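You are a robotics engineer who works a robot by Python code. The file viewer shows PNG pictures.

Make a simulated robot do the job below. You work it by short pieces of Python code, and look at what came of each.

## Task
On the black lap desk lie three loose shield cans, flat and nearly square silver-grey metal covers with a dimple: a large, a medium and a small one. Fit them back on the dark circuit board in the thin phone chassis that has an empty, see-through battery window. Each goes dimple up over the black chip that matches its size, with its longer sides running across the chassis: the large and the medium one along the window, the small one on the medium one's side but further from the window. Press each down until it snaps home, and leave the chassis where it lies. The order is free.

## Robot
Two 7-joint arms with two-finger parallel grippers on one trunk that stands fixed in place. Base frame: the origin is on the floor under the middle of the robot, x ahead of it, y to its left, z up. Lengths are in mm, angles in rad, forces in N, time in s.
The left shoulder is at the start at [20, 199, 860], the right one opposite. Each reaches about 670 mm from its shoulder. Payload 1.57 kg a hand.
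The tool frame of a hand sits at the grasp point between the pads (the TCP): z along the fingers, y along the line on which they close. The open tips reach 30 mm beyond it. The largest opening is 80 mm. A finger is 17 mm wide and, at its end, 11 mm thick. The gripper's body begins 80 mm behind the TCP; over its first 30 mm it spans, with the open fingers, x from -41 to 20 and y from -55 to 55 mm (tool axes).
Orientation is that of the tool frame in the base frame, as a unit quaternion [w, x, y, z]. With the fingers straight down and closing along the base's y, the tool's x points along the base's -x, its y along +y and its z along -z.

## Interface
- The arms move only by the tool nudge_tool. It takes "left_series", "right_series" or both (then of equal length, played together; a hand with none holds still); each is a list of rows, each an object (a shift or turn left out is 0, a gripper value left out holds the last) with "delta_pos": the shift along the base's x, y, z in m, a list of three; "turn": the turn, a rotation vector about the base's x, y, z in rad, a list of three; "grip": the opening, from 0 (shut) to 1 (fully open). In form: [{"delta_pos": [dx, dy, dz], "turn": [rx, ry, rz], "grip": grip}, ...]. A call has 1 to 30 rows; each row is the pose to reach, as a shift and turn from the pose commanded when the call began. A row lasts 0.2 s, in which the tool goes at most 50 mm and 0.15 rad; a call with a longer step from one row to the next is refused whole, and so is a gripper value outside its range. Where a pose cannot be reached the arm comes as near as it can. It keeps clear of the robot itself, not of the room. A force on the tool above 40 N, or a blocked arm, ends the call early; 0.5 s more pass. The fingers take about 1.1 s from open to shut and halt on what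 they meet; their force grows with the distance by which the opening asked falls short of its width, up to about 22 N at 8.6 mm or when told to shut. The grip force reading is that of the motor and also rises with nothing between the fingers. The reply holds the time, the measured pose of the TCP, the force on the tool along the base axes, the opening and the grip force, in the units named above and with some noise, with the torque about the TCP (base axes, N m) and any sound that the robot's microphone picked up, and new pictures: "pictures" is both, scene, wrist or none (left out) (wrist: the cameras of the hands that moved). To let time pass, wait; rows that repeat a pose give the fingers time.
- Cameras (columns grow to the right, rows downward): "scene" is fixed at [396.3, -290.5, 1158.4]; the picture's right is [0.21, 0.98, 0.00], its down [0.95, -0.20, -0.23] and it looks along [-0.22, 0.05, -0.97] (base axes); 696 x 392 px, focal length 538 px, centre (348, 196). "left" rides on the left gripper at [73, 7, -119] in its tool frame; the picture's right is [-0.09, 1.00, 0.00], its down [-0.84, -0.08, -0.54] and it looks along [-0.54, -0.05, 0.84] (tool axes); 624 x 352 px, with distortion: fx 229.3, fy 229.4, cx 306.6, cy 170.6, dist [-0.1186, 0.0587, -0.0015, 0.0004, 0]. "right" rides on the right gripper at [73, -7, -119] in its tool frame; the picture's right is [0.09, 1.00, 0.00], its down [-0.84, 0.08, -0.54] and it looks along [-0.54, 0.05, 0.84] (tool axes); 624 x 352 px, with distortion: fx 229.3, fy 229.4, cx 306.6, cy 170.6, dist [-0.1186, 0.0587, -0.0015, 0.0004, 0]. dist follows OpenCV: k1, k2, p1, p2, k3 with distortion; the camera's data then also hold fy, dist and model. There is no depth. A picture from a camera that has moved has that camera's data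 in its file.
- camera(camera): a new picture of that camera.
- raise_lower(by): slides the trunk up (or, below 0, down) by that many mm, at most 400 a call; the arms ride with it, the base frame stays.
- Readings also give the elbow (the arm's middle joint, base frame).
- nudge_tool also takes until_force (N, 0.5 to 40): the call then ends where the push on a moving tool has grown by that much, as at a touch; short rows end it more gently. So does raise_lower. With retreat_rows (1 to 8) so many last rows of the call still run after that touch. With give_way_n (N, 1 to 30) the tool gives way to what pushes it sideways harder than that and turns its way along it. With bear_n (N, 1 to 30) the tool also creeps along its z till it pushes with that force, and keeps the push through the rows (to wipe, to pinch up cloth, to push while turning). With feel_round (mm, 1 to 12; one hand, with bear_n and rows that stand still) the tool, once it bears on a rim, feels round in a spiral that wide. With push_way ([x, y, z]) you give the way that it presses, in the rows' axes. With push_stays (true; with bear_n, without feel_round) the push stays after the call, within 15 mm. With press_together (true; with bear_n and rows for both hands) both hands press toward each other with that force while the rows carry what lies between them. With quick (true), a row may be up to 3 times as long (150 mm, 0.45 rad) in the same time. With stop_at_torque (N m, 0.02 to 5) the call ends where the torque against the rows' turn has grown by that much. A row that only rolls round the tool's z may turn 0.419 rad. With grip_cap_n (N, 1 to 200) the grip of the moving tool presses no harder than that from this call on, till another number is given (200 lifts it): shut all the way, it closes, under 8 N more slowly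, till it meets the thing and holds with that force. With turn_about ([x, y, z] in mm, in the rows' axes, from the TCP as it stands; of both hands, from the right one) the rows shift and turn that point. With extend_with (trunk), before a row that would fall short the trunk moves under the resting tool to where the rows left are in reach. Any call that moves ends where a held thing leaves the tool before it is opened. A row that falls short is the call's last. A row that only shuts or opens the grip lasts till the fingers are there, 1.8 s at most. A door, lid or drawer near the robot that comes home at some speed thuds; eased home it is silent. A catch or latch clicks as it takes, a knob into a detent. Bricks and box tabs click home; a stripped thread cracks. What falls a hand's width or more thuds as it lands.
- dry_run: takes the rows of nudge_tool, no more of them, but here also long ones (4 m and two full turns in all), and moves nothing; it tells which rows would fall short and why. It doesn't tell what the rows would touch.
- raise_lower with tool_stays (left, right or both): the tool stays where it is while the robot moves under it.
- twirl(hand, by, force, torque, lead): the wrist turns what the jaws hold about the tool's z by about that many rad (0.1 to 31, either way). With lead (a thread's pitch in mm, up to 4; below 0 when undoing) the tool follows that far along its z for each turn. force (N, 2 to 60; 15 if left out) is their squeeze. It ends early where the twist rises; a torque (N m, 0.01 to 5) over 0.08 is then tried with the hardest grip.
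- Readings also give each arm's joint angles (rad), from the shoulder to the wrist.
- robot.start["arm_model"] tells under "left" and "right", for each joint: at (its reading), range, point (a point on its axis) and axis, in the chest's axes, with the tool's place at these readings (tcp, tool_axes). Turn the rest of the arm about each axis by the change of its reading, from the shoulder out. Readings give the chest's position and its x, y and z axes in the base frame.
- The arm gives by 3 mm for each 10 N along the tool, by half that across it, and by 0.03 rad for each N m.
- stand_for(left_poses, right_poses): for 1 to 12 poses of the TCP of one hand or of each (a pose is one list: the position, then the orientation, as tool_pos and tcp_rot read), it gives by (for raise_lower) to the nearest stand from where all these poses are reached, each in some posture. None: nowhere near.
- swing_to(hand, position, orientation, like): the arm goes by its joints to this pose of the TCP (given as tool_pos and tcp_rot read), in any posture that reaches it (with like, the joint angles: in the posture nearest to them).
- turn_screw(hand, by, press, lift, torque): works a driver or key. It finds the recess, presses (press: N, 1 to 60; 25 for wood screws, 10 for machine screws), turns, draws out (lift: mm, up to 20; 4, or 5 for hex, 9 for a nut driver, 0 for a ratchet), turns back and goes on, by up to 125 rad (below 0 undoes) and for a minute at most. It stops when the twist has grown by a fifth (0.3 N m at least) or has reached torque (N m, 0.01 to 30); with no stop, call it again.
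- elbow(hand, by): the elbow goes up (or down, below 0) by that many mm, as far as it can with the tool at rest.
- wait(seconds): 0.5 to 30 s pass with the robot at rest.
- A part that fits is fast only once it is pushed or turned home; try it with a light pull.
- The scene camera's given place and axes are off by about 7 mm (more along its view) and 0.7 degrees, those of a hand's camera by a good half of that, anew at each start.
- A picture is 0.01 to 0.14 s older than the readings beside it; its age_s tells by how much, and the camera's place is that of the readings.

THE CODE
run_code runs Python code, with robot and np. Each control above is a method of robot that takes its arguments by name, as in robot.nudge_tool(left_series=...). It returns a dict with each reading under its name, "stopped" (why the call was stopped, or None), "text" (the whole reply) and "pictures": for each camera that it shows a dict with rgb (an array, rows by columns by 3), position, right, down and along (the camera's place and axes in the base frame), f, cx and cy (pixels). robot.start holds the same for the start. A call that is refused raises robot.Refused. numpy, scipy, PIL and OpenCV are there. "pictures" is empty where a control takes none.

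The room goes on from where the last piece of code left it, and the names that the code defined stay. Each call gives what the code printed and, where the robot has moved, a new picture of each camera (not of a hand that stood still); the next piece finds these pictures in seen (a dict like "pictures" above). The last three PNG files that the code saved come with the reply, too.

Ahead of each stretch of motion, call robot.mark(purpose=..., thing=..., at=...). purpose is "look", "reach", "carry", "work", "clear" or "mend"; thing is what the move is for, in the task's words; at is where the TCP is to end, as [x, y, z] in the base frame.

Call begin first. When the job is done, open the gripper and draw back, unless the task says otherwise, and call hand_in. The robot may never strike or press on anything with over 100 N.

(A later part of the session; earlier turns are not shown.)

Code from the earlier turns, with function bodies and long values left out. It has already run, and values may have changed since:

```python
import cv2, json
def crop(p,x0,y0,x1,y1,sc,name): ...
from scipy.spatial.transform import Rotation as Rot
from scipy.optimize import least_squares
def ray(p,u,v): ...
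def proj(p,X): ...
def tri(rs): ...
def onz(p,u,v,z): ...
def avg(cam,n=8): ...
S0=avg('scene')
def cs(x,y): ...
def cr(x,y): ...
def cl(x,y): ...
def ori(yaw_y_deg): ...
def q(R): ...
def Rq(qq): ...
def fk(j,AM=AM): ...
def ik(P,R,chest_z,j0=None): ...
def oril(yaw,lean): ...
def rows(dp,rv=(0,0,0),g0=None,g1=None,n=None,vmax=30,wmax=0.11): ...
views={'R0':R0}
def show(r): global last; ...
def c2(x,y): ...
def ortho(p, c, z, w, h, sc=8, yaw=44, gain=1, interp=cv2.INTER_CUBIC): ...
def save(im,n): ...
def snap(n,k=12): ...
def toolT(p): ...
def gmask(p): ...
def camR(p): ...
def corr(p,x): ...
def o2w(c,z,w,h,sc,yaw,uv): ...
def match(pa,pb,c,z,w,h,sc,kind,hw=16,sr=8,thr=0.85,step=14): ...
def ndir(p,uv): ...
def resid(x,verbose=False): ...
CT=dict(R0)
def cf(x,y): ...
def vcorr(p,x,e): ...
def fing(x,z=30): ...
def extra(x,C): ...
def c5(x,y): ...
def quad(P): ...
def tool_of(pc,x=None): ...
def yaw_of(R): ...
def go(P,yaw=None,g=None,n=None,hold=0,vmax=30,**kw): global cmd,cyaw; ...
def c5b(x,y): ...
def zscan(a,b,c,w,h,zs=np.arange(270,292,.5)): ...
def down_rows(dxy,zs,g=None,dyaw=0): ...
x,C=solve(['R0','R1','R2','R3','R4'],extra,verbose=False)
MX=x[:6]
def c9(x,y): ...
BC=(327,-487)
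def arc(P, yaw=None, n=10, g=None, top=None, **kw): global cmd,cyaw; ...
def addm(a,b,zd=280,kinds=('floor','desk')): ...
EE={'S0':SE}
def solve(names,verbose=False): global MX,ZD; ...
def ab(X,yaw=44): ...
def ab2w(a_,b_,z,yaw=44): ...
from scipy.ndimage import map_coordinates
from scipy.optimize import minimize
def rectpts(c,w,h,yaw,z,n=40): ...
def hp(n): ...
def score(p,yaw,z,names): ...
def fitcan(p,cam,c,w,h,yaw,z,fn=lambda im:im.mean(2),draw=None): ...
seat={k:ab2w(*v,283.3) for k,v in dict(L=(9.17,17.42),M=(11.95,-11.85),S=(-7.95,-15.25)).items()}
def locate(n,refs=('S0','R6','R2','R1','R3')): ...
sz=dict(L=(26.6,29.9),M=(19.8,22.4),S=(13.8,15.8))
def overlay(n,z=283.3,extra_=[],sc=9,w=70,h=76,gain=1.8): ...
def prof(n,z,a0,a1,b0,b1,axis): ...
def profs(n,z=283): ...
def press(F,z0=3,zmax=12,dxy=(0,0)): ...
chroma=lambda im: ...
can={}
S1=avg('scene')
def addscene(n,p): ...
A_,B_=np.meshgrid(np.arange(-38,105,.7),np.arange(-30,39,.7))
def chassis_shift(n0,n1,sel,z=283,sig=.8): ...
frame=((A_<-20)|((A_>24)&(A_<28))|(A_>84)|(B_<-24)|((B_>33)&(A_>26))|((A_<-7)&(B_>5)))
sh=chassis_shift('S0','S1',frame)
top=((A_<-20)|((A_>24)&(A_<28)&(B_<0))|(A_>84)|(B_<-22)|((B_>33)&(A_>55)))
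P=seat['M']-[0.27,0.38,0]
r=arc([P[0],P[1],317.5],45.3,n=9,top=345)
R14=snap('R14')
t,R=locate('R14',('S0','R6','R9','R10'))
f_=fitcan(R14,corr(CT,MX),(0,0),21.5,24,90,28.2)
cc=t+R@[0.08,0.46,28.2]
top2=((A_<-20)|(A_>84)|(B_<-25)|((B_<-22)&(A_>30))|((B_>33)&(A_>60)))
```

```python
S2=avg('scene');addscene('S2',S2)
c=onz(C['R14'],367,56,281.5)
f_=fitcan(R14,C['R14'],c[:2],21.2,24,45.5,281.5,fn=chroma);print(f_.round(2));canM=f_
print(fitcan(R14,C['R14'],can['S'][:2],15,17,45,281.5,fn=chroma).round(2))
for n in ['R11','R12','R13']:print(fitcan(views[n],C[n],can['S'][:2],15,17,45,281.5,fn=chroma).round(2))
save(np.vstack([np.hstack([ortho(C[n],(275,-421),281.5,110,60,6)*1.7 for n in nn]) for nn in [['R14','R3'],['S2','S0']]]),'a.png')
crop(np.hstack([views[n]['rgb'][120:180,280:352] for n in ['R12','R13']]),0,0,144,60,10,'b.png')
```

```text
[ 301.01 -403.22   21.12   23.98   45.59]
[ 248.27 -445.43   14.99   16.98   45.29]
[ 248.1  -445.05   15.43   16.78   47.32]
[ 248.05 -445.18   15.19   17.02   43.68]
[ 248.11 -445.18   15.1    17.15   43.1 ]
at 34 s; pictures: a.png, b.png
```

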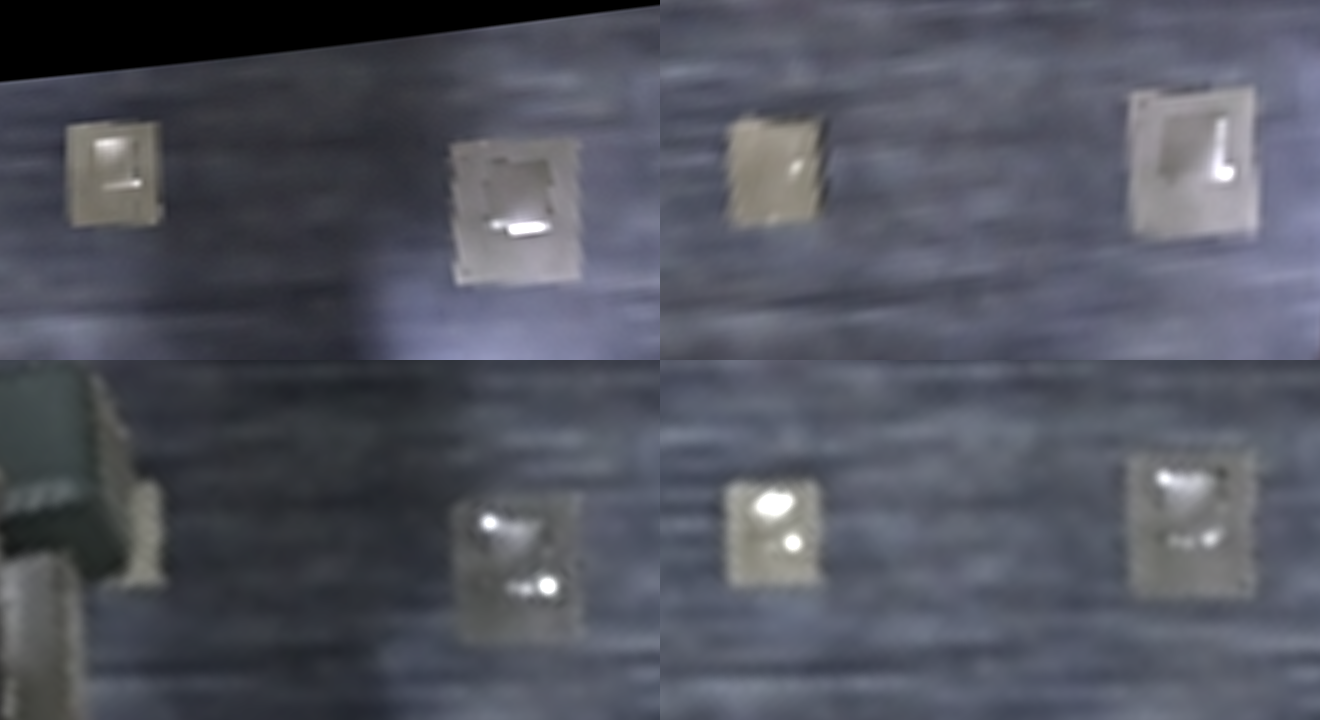

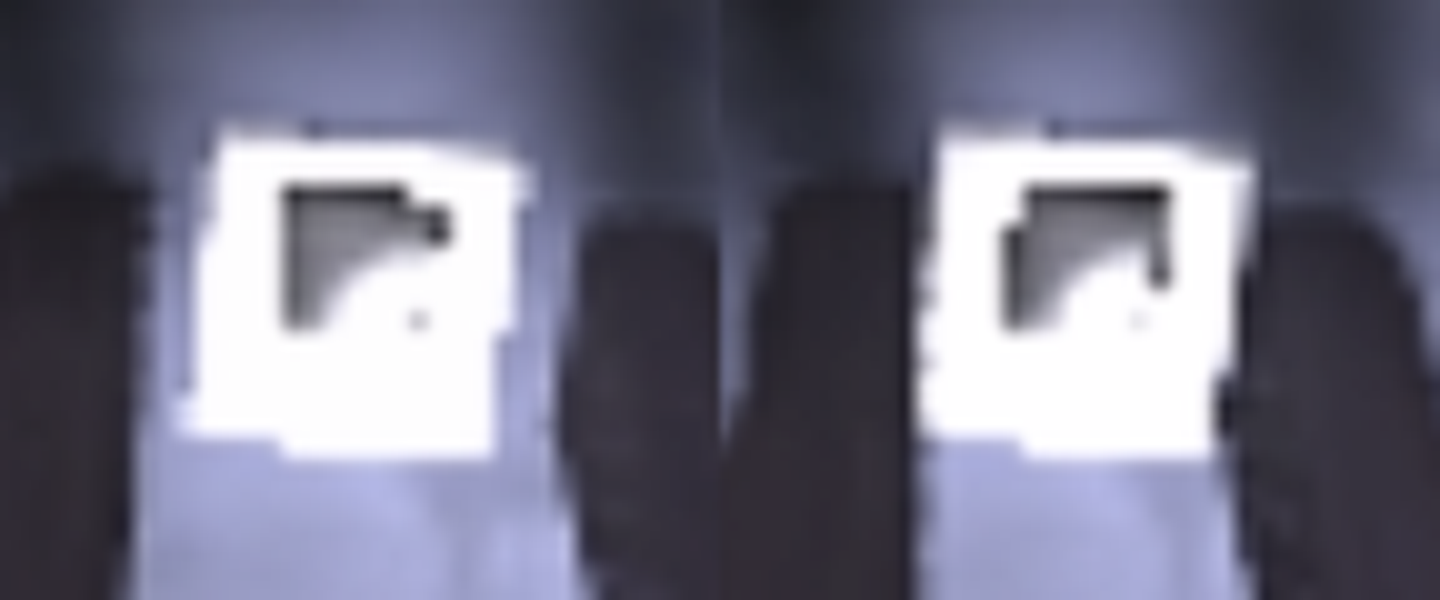

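```python
cmd=t.copy();cyaw=yaw_of(R)
robot.mark(purpose='mend',thing='medium shield can',at=[300.8,-403.4,310])
r=arc([300.8,-403.4,314.5],45.5,n=7,g=27,top=330)
R15=snap('R15');t,R=locate('R15',('S0','R11','R12','R3'))
f_=fitcan(R15,C['R15'],canM[:2],21.2,24,45.5,281.5);print(f_.round(2),'tip',(t+R@[0,.45,29]).round(2))
crop(R15,250,110,380,200,9,'a.png')
```

```text
t 35.6 pos [299.2, -403.6, 314.8] yaw 45.33 z-axis [ 0.0026  0.0011 -1.    ] F [0.3, 0.0, 0.6] T [0.02, 0.0, 0.01] open 26.8 gf 0.1 stop None
  joints [0.281, 1.079, -0.244, 1.574, 1.1, -1.635, 0.897] chest [-0.2, -0.1, 629.4] {"right joints allow a turn about the tool's z of": [2.443, -3.84]}
R15 286 res [0.09 0.04] tool [ 299.69 -403.42  315.1 ] 45.47 [ 0.0022 -0.0004 -1.    ] [-0.0956 -1.4913 -0.9451 -0.0006 -0.0007  0.0006]
[ 301.05 -403.13   21.7    24.39   45.92] tip [ 300.07 -403.11  286.1 ]
at 36 s; pictures: scene, right, a.png
```

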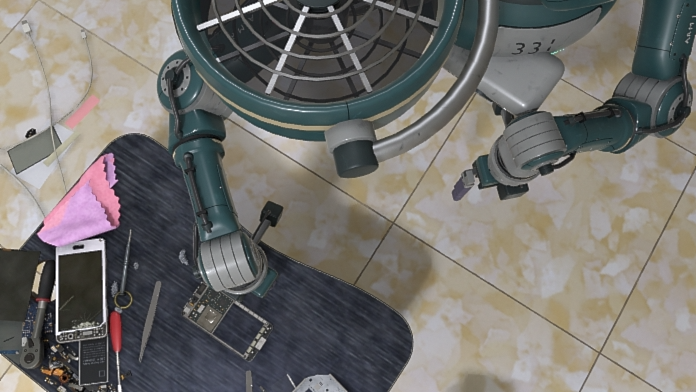

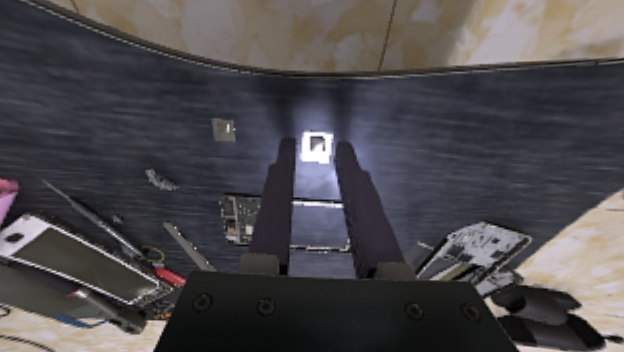

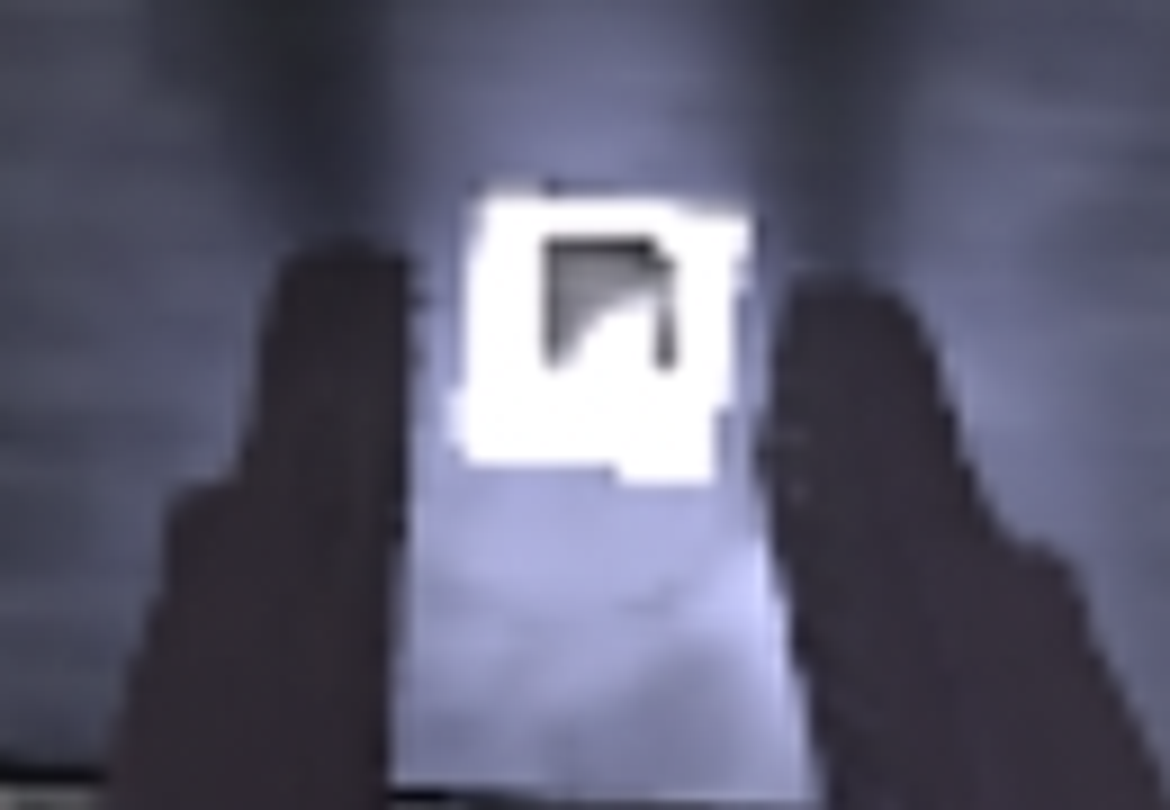

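```python
r=robot.nudge_tool(right_series=down_rows((0.6,0),[1.5,3.2,4.6,5.6,6.3,6.3,6.3,6.3]));show(r)
R16=snap('R16');t,R=locate('R16',('S0','R15','R12','R13'))
```

```text
t 37.2 pos [301.2, -404.0, 310.4] yaw 45.33 z-axis [ 0.  0. -1.] F [-1.3, 1.1, 5.7] T [-0.07, 0.07, -0.02] open 26.8 gf 0.0 stop None
  joints [0.288, 1.065, -0.257, 1.555, 1.086, -1.625, 0.888] chest [-0.1, -0.2, 629.4] {'left_mean force': [0.1, 0.09, 0.07], 'right_mean force': [-0.67, 1.03, 5.59], "right joints allow a turn about the tool's z of": [2.443, -3.84]}
R16 335 res [0.09 0.03] tool [ 301.12 -403.48  309.71] 45.46 [ 0.0006 -0.0001 -1.    ] [-0.1734 -0.4532 -0.8416  0.0003 -0.0014 -0.0011]
at 37 s; pictures: scene, right
```

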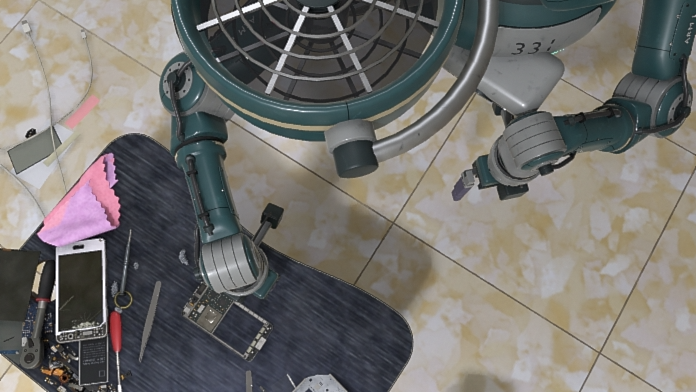

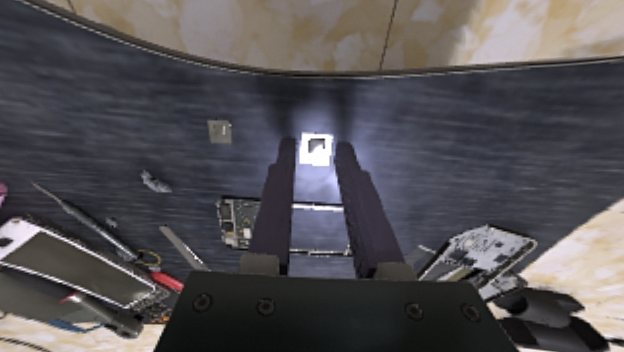

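```python
r=robot.nudge_tool(right_series=[{'delta_pos':[0,0,0.0004],'grip':0.0}]*3,grip_cap_n=5);show(r)
R17=snap('R17');t,R=locate('R17',('S0','R16','R12','R13'))
print(fitcan(R17,corr(CT,MX),(0,0),21.5,24,90,28.2).round(2))
crop(np.hstack([views[n]['rgb'][120:180,280:352] for n in ['R16','R17']]),0,0,144,60,10,'b.png')
```

```text
t 38.8 pos [301.4, -404.1, 310.4] yaw 45.33 z-axis [ 0.  0. -1.] F [0.6, 0.6, 2.6] T [0.01, 0.01, -0.01] open 20.7 gf 6.4 stop None
  joints [0.283, 1.066, -0.255, 1.559, 1.087, -1.623, 0.89] chest [0.4, -0.3, 629.4] {'left_mean force': [-0.36, 0.09, -0.1], 'right_mean force': [1.14, 0.13, 2.58], "right joints allow a turn about the tool's z of": [2.443, -3.84]}
R17 350 res [0.08 0.03] tool [ 301.32 -403.53  309.71] 45.46 [ 0.0014 -0.0007 -1.    ] [-0.0574 -0.4306 -0.8067  0.0005 -0.0008 -0.0013]
[ 0.42  0.43 21.84 24.43 90.32]
at 39 s; pictures: scene, right, b.png
```

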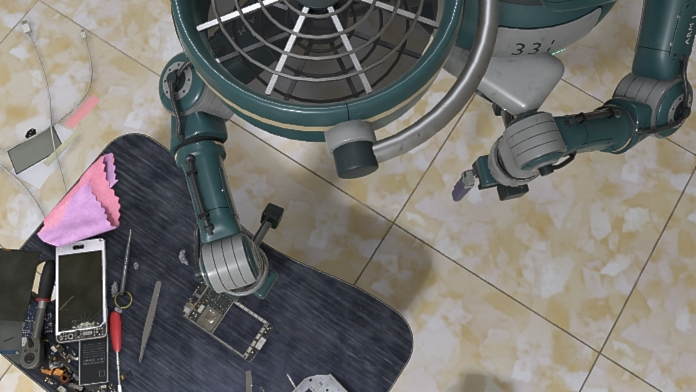

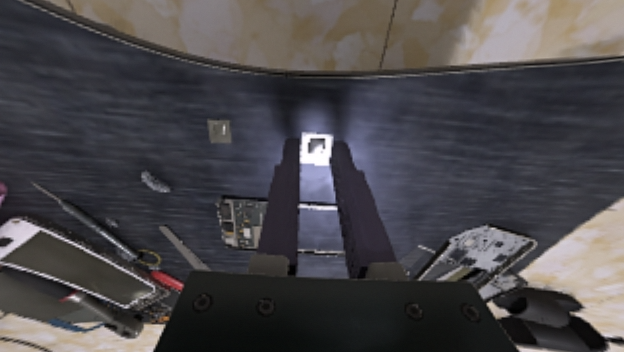

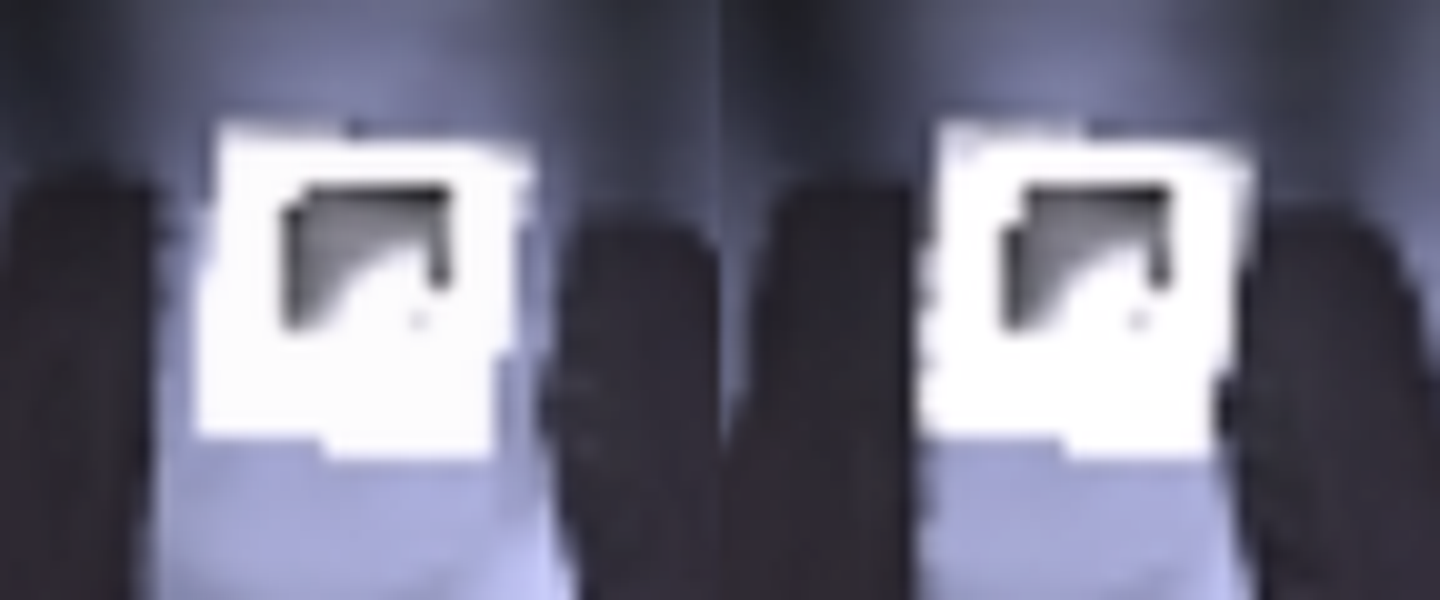

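```python
P=seat['M']-[0.0,0.6,0]
robot.mark(purpose='carry',thing='medium shield can',at=[P[0],P[1],313])
r=robot.nudge_tool(right_series=down_rows((0,0),[-0.7,-1.7,-3.2,-5,-7,-8.5]));show(r)
R18=snap('R18');t,R=locate('R18',('S0','R15','R11','R17'))
print(fitcan(R18,corr(CT,MX),(0,0),21.5,24,90,28.2).round(2))
crop(np.hstack([views[n]['rgb'][120:180,280:352] for n in ['R17','R18']]),0,0,144,60,10,'b.png')
```

```text
t 40.4 pos [300.2, -404.0, 317.2] yaw 45.33 z-axis [ 0.  0. -1.] F [0.1, 0.0, -0.2] T [0.0, 0.01, 0.0] open 20.7 gf 6.2 stop None
  joints [0.291, 1.077, -0.246, 1.573, 1.098, -1.644, 0.897] chest [-0.1, -0.1, 629.4] {"right joints allow a turn about the tool's z of": [2.443, -3.84]}
R18 372 res [0.06 0.03] tool [ 300.75 -403.51  316.86] 45.46 [ 0.0018 -0.0016 -1.    ] [ 0.527  -1.7268  0.1711 -0.0005 -0.0017  0.0009]
[ 0.56  0.42 21.92 24.73 90.61]
at 40 s; pictures: scene, right, b.png
```

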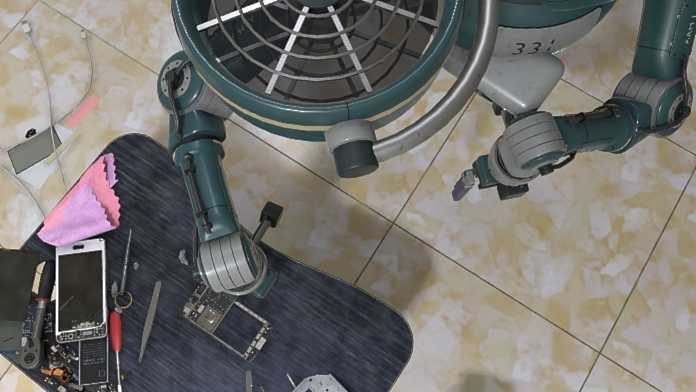

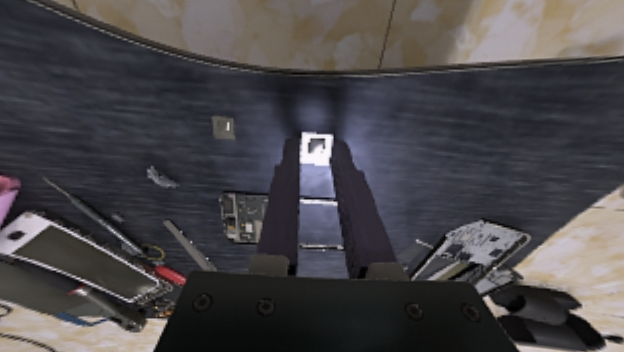

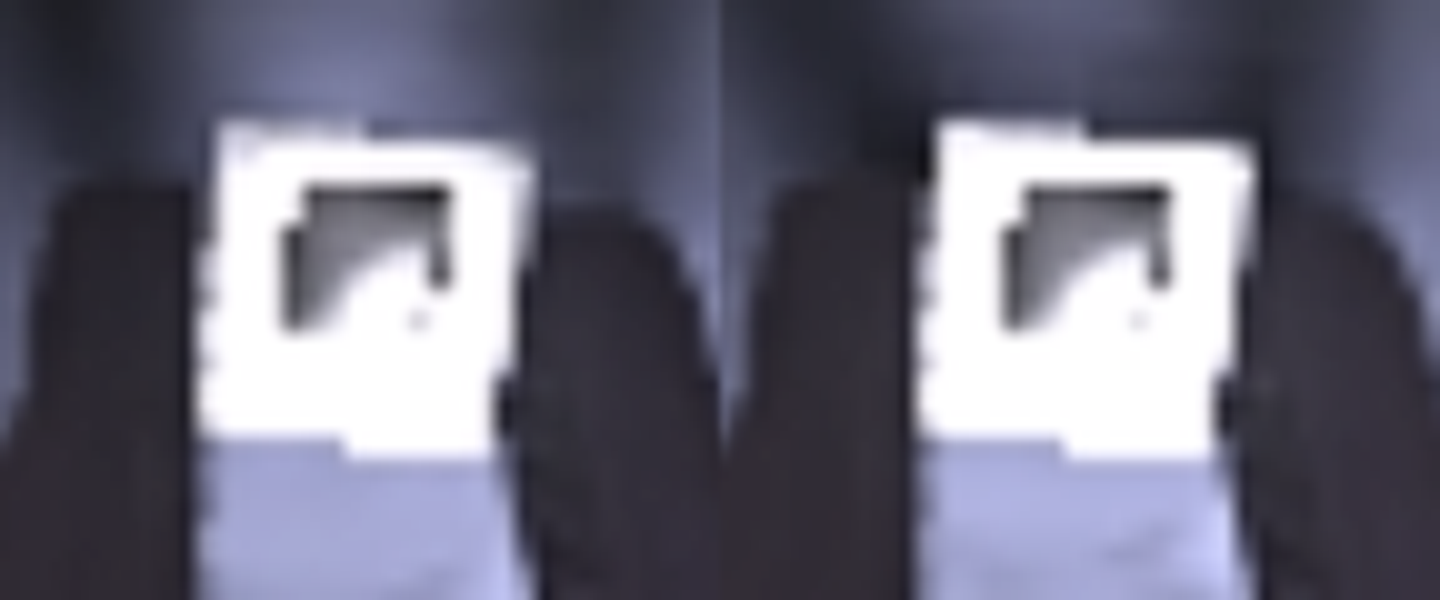

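```python
cmd=t.copy();cyaw=yaw_of(R)
r=arc([P[0],P[1],317.5],45.3,n=11,top=324)
R19=snap('R19');t,R=locate('R19',('S0','R14','R9','R10'))
f_=fitcan(R19,corr(CT,MX),(0,0),21.5,24,90,28.2);print(f_.round(2))
cc=t+R@[0.45,0.43,28.2];print(cc,seat['M']-cc,ab(cc))
print(chassis_shift('R10','R19',top2),chassis_shift('R7','R19',top2))
crop(R19,240,90,390,210,8,'a.png')
```

```text
t 42.9 pos [327.4, -472.4, 317.9] yaw 45.33 z-axis [ 0.0026  0.0011 -1.    ] F [0.9, -0.3, 0.3] T [0.03, -0.01, -0.02] open 20.7 gf 6.2 stop None
  joints [0.613, 0.997, -0.346, 1.054, 1.002, -1.62, 0.522] chest [-0.1, -0.1, 629.4] {"right joints allow a turn about the tool's z of": [3.316, -3.491]}
R19 199 res [0.11 0.03] tool [ 327.74 -471.42  317.91] 45.49 [ 0.0011 -0.0006 -1.    ] [-0.1361 -0.7744 -0.8832 -0.0001  0.0003  0.0001]
[-0.08  0.49 21.91 26.05 90.14]
[ 327.75026807 -470.81284492  289.70526672] [-0.49993047  0.18049078 -6.70526672] [[ 11.78424045 -11.12288491]]
[-0.02975111  0.11278237 -0.05649869] [ 0.07508665 -0.73076468 -0.01137656]
at 43 s; pictures: scene, right, a.png
```

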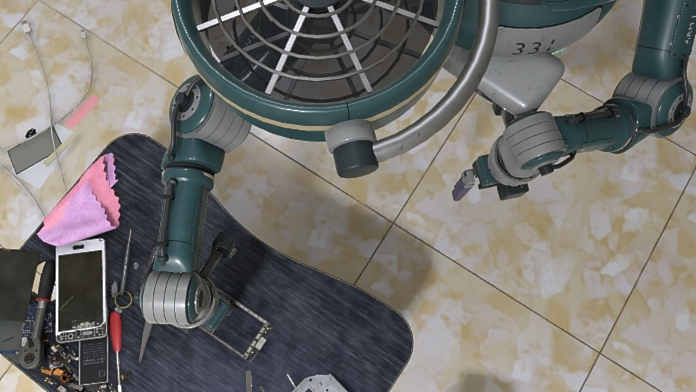

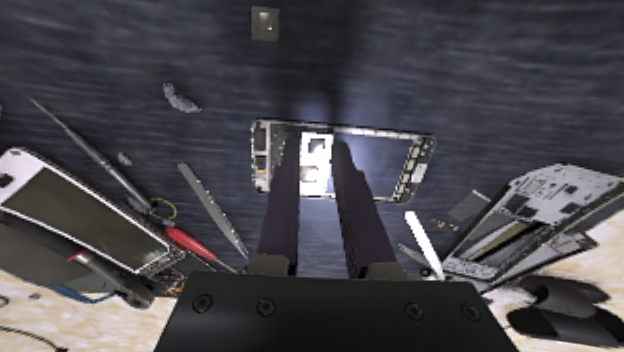

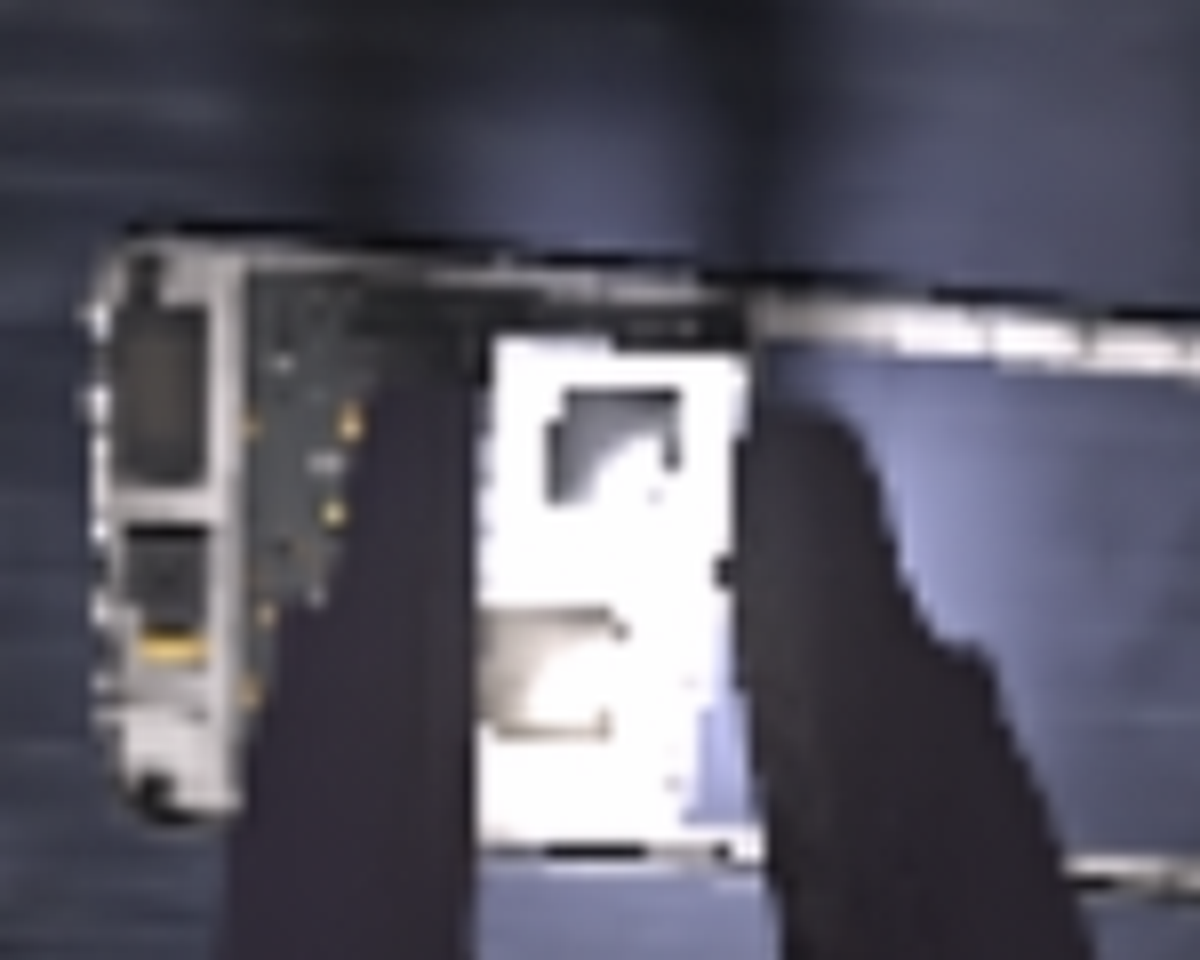

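```python
r=robot.nudge_tool(right_series=down_rows((-0.5,0.3),[0.8,1.8,2.7,3.4,4.0,4.5,5,5.5,6,6.5,7,7.5,8]),until_force=2);show(r)
R20=snap('R20');t,R=locate('R20',('S0','R14','R19','R10'))
cc=t+R@[0.45,0.43,28.2];print(cc,seat['M']-cc,ab(cc))
print(chassis_shift('R10','R20',top2),chassis_shift('R19','R20',top2))
crop(R20,240,90,390,210,8,'a.png')
```

```text
t 45.2 pos [326.6, -471.6, 313.6] yaw 45.33 z-axis [ 0.  0. -1.] F [-0.6, -0.7, 0.6] T [0.0, -0.02, -0.03] open 20.7 gf 6.7 stop stopped in row 9 (right hand): the force on the tool changed by as much as was asked; the commanded pose now lies on the row's line, as far along as the tool got
  joints [0.599, 0.993, -0.346, 1.058, 1.002, -1.607, 0.525] chest [-0.1, -0.2, 629.4] {"right joints allow a turn about the tool's z of": [3.316, -3.491], 'stopped in row 9 (right hand)': "the force on the tool changed by as much as was asked; the commanded pose now lies on the row's line, as far along as the tool got"}
R20 237 res [0.1  0.03] tool [ 326.95 -470.71  313.19] 45.46 [ 0.001  -0.0008 -1.    ] [-0.3882 -0.022  -0.0966 -0.001  -0.0005 -0.    ]
[ 326.95387155 -470.11074744  284.99422813] [ 0.29646604 -0.5216067  -1.99422813] [[ 11.69907863 -12.18115507]]
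[-0.39610064  0.42107708 -0.23767253] [-0.30884631  0.29427752 -0.12820673]
at 45 s; pictures: scene, right, a.png
```

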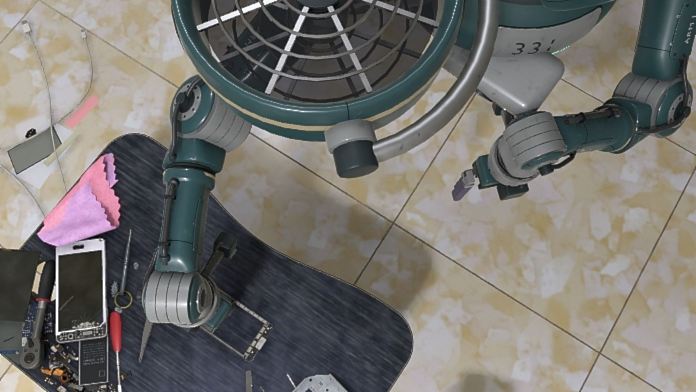

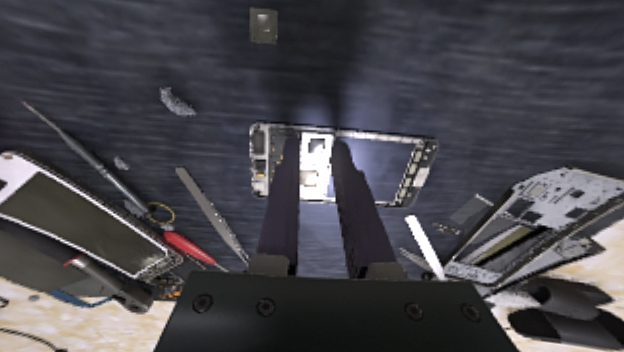

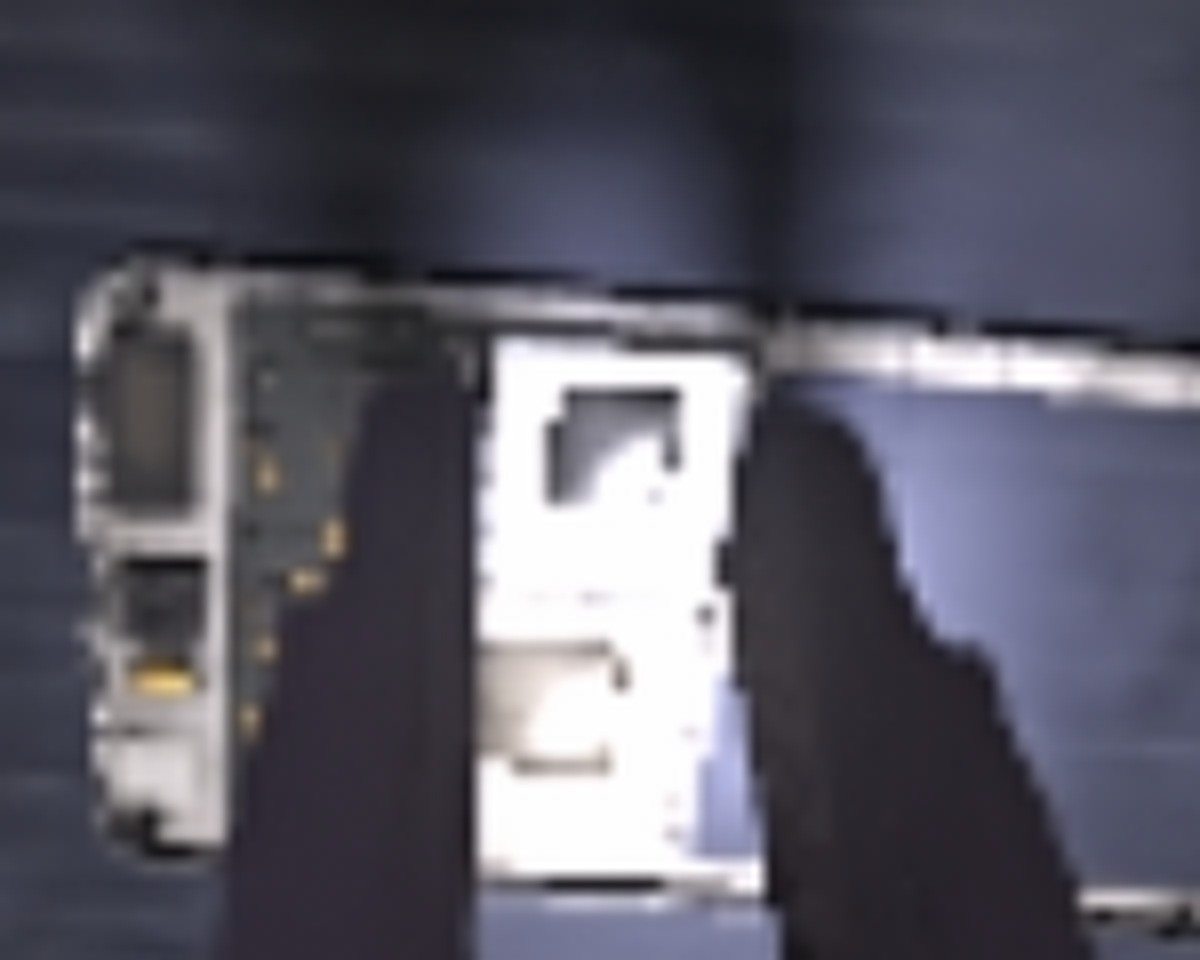

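```python
robot.mark(purpose='work',thing='medium shield can',at=[326.9,-470.5,313.5])
r=robot.nudge_tool(right_series=[{'grip':25/80},{'delta_pos':[0,0,0.002]},{'delta_pos':[0,0,0.007]}]);show(r)
R21=snap('R21');t,R=locate('R21',('S0','R14','R19','R20'))
print(chassis_shift('R10','R21',top2),chassis_shift('R19','R21',top2))
f_=fitcan(R21,C['R21'],seat['M'][:2],21.5,24,45.3,284.7);print(f_.round(2))
crop(R21,240,90,390,210,8,'a.png')
```

```text
t 46.5 pos [326.8, -471.4, 320.0] yaw 45.33 z-axis [ 0.  0. -1.] F [0.7, 0.0, -0.6] T [0.01, 0.0, 0.0] open 24.7 gf 0.0 stop None
  joints [0.604, 1.004, -0.34, 1.075, 1.007, -1.627, 0.534] chest [-0.1, -0.2, 629.4] {"right joints allow a turn about the tool's z of": [3.316, -3.491]}
R21 272 res [0.09 0.03] tool [ 326.88 -470.95  319.96] 45.42 [ 0.0016 -0.0014 -1.    ] [ 1.402  -0.0351 -0.7823 -0.0007  0.0014 -0.0003]
[-0.39968084  0.43671102 -0.2254042 ] [-0.34889872  0.23158453 -0.13965557]
[ 326.34 -469.98   21.34   23.17   45.11]
at 47 s; pictures: scene, right, a.png
```

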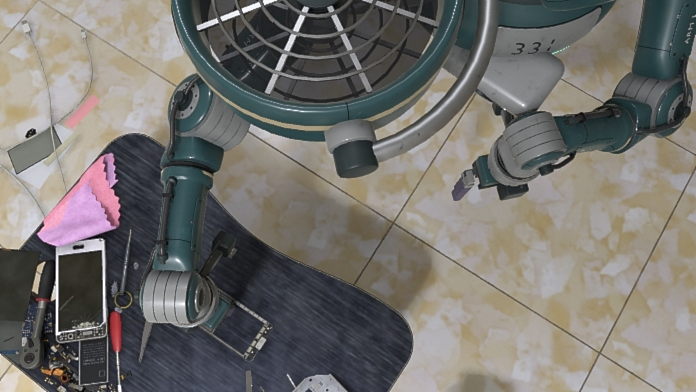

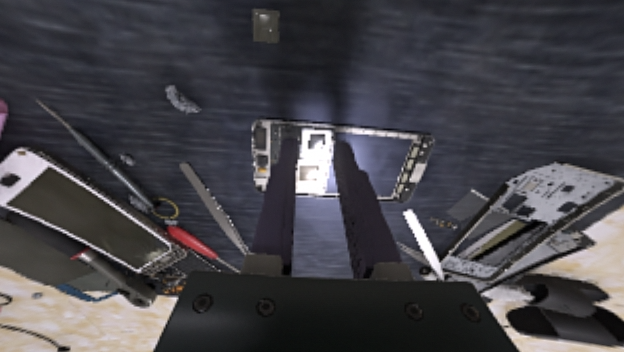

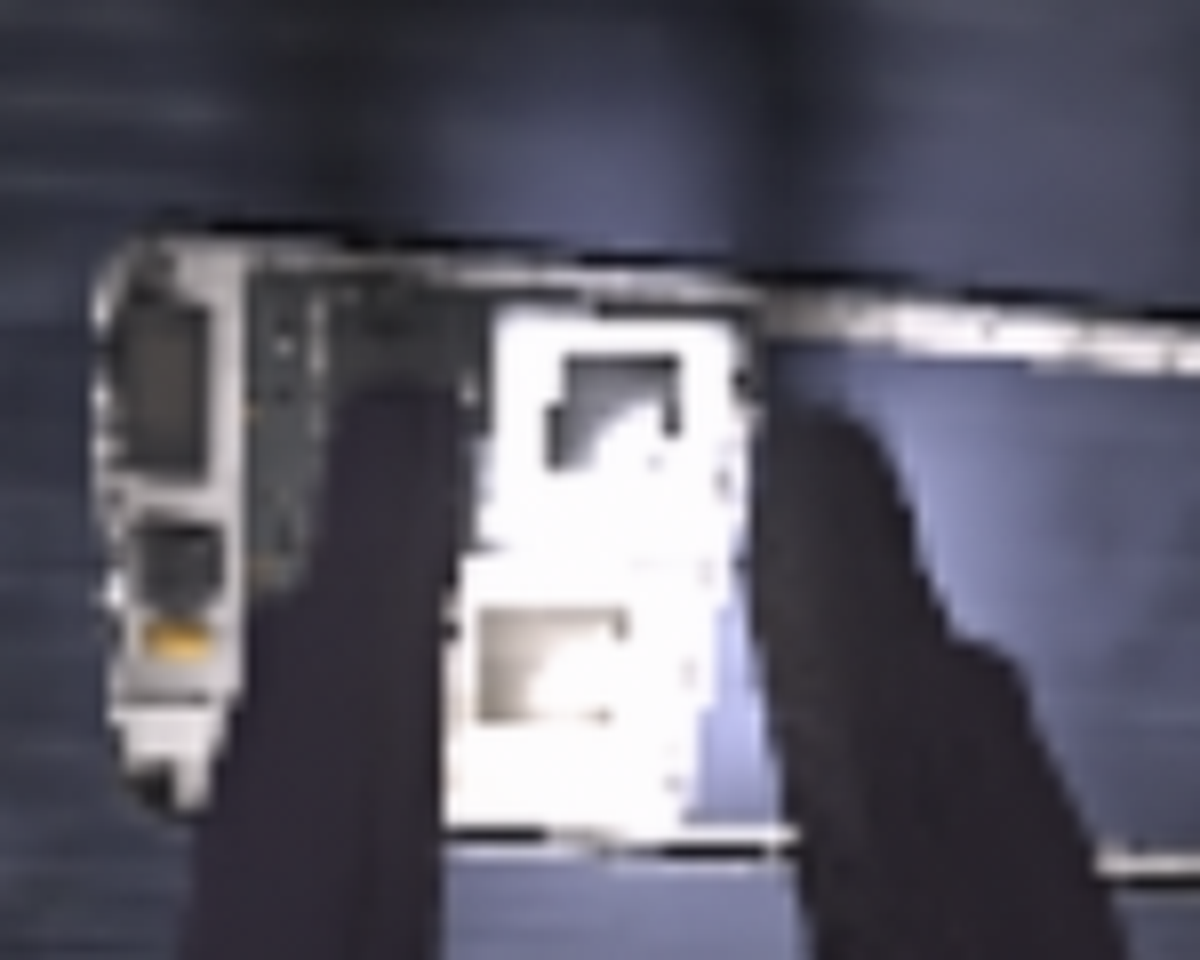

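```python
def press(F,z0=3.5,zmax=14,dxy=(0,0)):
    zs=list(np.linspace(0.3,z0,4))+list(np.arange(z0+.7,zmax,0.7))
    r=robot.nudge_tool(right_series=down_rows(dxy,zs,g=0),until_force=F,grip_cap_n=10);show(r);return r
r=press(15)
R22=snap('R22');t,R=locate('R22',('S0','R14','R21','R20'))
print(chassis_shift('R10','R22',top2),chassis_shift('R19','R22',top2))
crop(R22,240,90,390,210,8,'a.png')
```

```text
t 51.7 pos [327.4, -472.3, 313.9] yaw 45.33 z-axis [ 0.  0. -1.] F [0.1, 0.1, 0.5] T [0.02, -0.01, 0.02] open 0.1 gf 18.0 stop stopped in row 18 (right hand): the force on the tool changed by as much as was asked; the commanded pose now lies on the row's line, as far along as the tool got
  joints [0.604, 0.99, -0.344, 1.051, 0.998, -1.609, 0.522] chest [0.0, -0.2, 629.2] {"right joints allow a turn about the tool's z of": [3.316, -3.491], 'heard': 'snap', 'stopped in row 18 (right hand)': "the force on the tool changed by as much as was asked; the commanded pose now lies on the row's line, as far along as the tool got"}
R22 259 res [0.1  0.03] tool [ 327.51 -471.21  313.52] 45.43 [ 0.0011  0.0001 -1.    ] [-0.6202 -0.5919 -0.0344  0.0004  0.0001 -0.0001]
[-0.13461128  0.0110951  -0.12866884] [-0.09503909 -0.13268167 -0.04189901]
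at 52 s; pictures: scene, right, a.png
```

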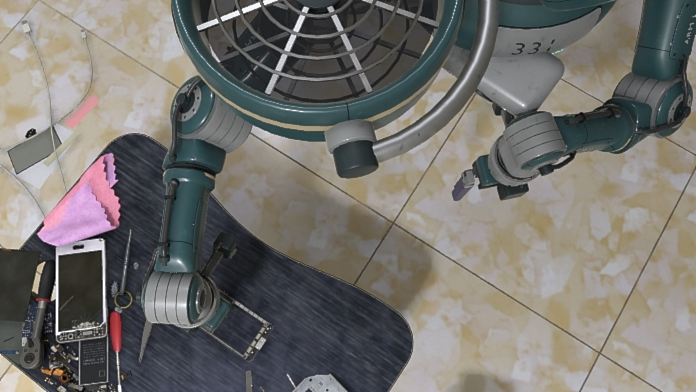

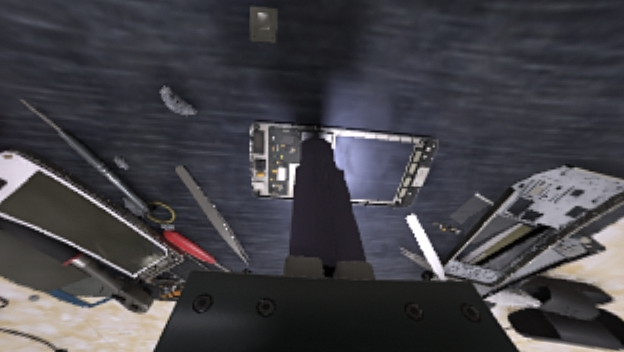

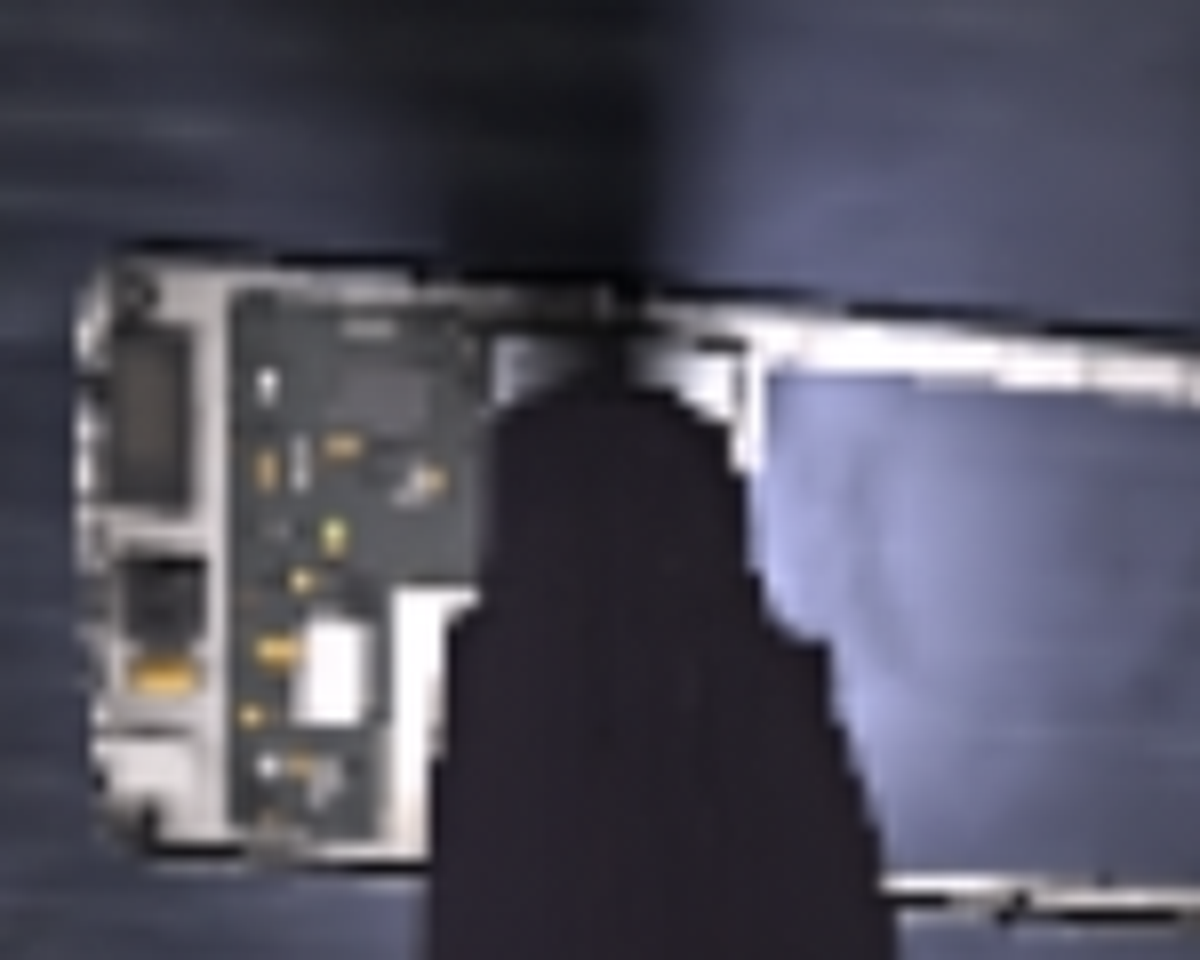

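```python
fs=np.array([fitcan(views[n],C[n],can['S'][:2],15,17,45,281.3,fn=chroma) for n in ['R14','R15','R17','R18','R19','R20','R21','R22']]);print(fs.round(2));canS=np.median(fs,0);print(canS)
cmd=t.copy();cyaw=yaw_of(R)
P=[canS[0]-.3,canS[1]-.3,314.5]
robot.mark(purpose='reach',thing='small shield can',at=[P[0],P[1],310])
r=arc(P,float(np.clip(canS[4],44,46.5)),n=8,g=21,top=335)
R23=snap('R23');t,R=locate('R23',('S0','R14','R15','R11','R2'))
f_=fitcan(R23,C['R23'],canS[:2],15,17,45,281.5);print(f_.round(2),'tip',(t+R@[0,.45,29]).round(2))
S3=avg('scene');addscene('S3',S3);print(chassis_shift('S1','S3',frame),chassis_shift('S0','S3',frame))
crop(R23,250,110,380,200,9,'a.png')
save(np.hstack([overlay('S1',283),overlay('S3',283)]),'b.png')
```

```text
[[ 248.25 -445.46   15.02   17.     45.29]
 [ 248.29 -445.11   15.52   16.68   45.06]
 [ 248.25 -445.31   15.14   17.02   48.66]
 [ 248.12 -445.18   15.16   16.83   44.83]
 [ 248.34 -445.33   15.15   16.93   44.27]
 [ 248.4  -445.31   15.51   17.01   45.17]
 [ 248.43 -445.28   15.07   16.98   44.86]
 [ 248.36 -445.34   15.35   16.91   44.94]]
[ 248.31347695 -445.30848957   15.15747321   16.95356091   44.99917121]
t 53.6 pos [247.7, -445.3, 314.2] yaw 44.82 z-axis [ 0.0011 -0.0026 -1.    ] F [0.4, -1.1, -0.1] T [0.01, 0.0, -0.02] open 21.1 gf 0.0 stop None
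  joints [-0.26, 1.276, 0.12, 1.649, 1.269, -1.447, 0.829] chest [-0.2, -0.0, 629.4] {"right joints allow a turn about the tool's z of": [2.618, -3.84]}
R23 292 res [0.1  0.04] tool [ 248.01 -445.11  314.36] 44.94 [ 0.004  -0.0041 -1.    ] [-1.1462 -1.1112 -0.4625  0.0012 -0.0005  0.0005]
[ 248.15 -445.45   15.78   17.49   44.47] tip [ 248.45 -444.92  285.36]
[ 0.00201489 -0.11733823 -0.03252245] [ 0.07076248 -0.94071008 -0.03238553]
at 54 s; pictures: scene, right, a.png, b.png
```

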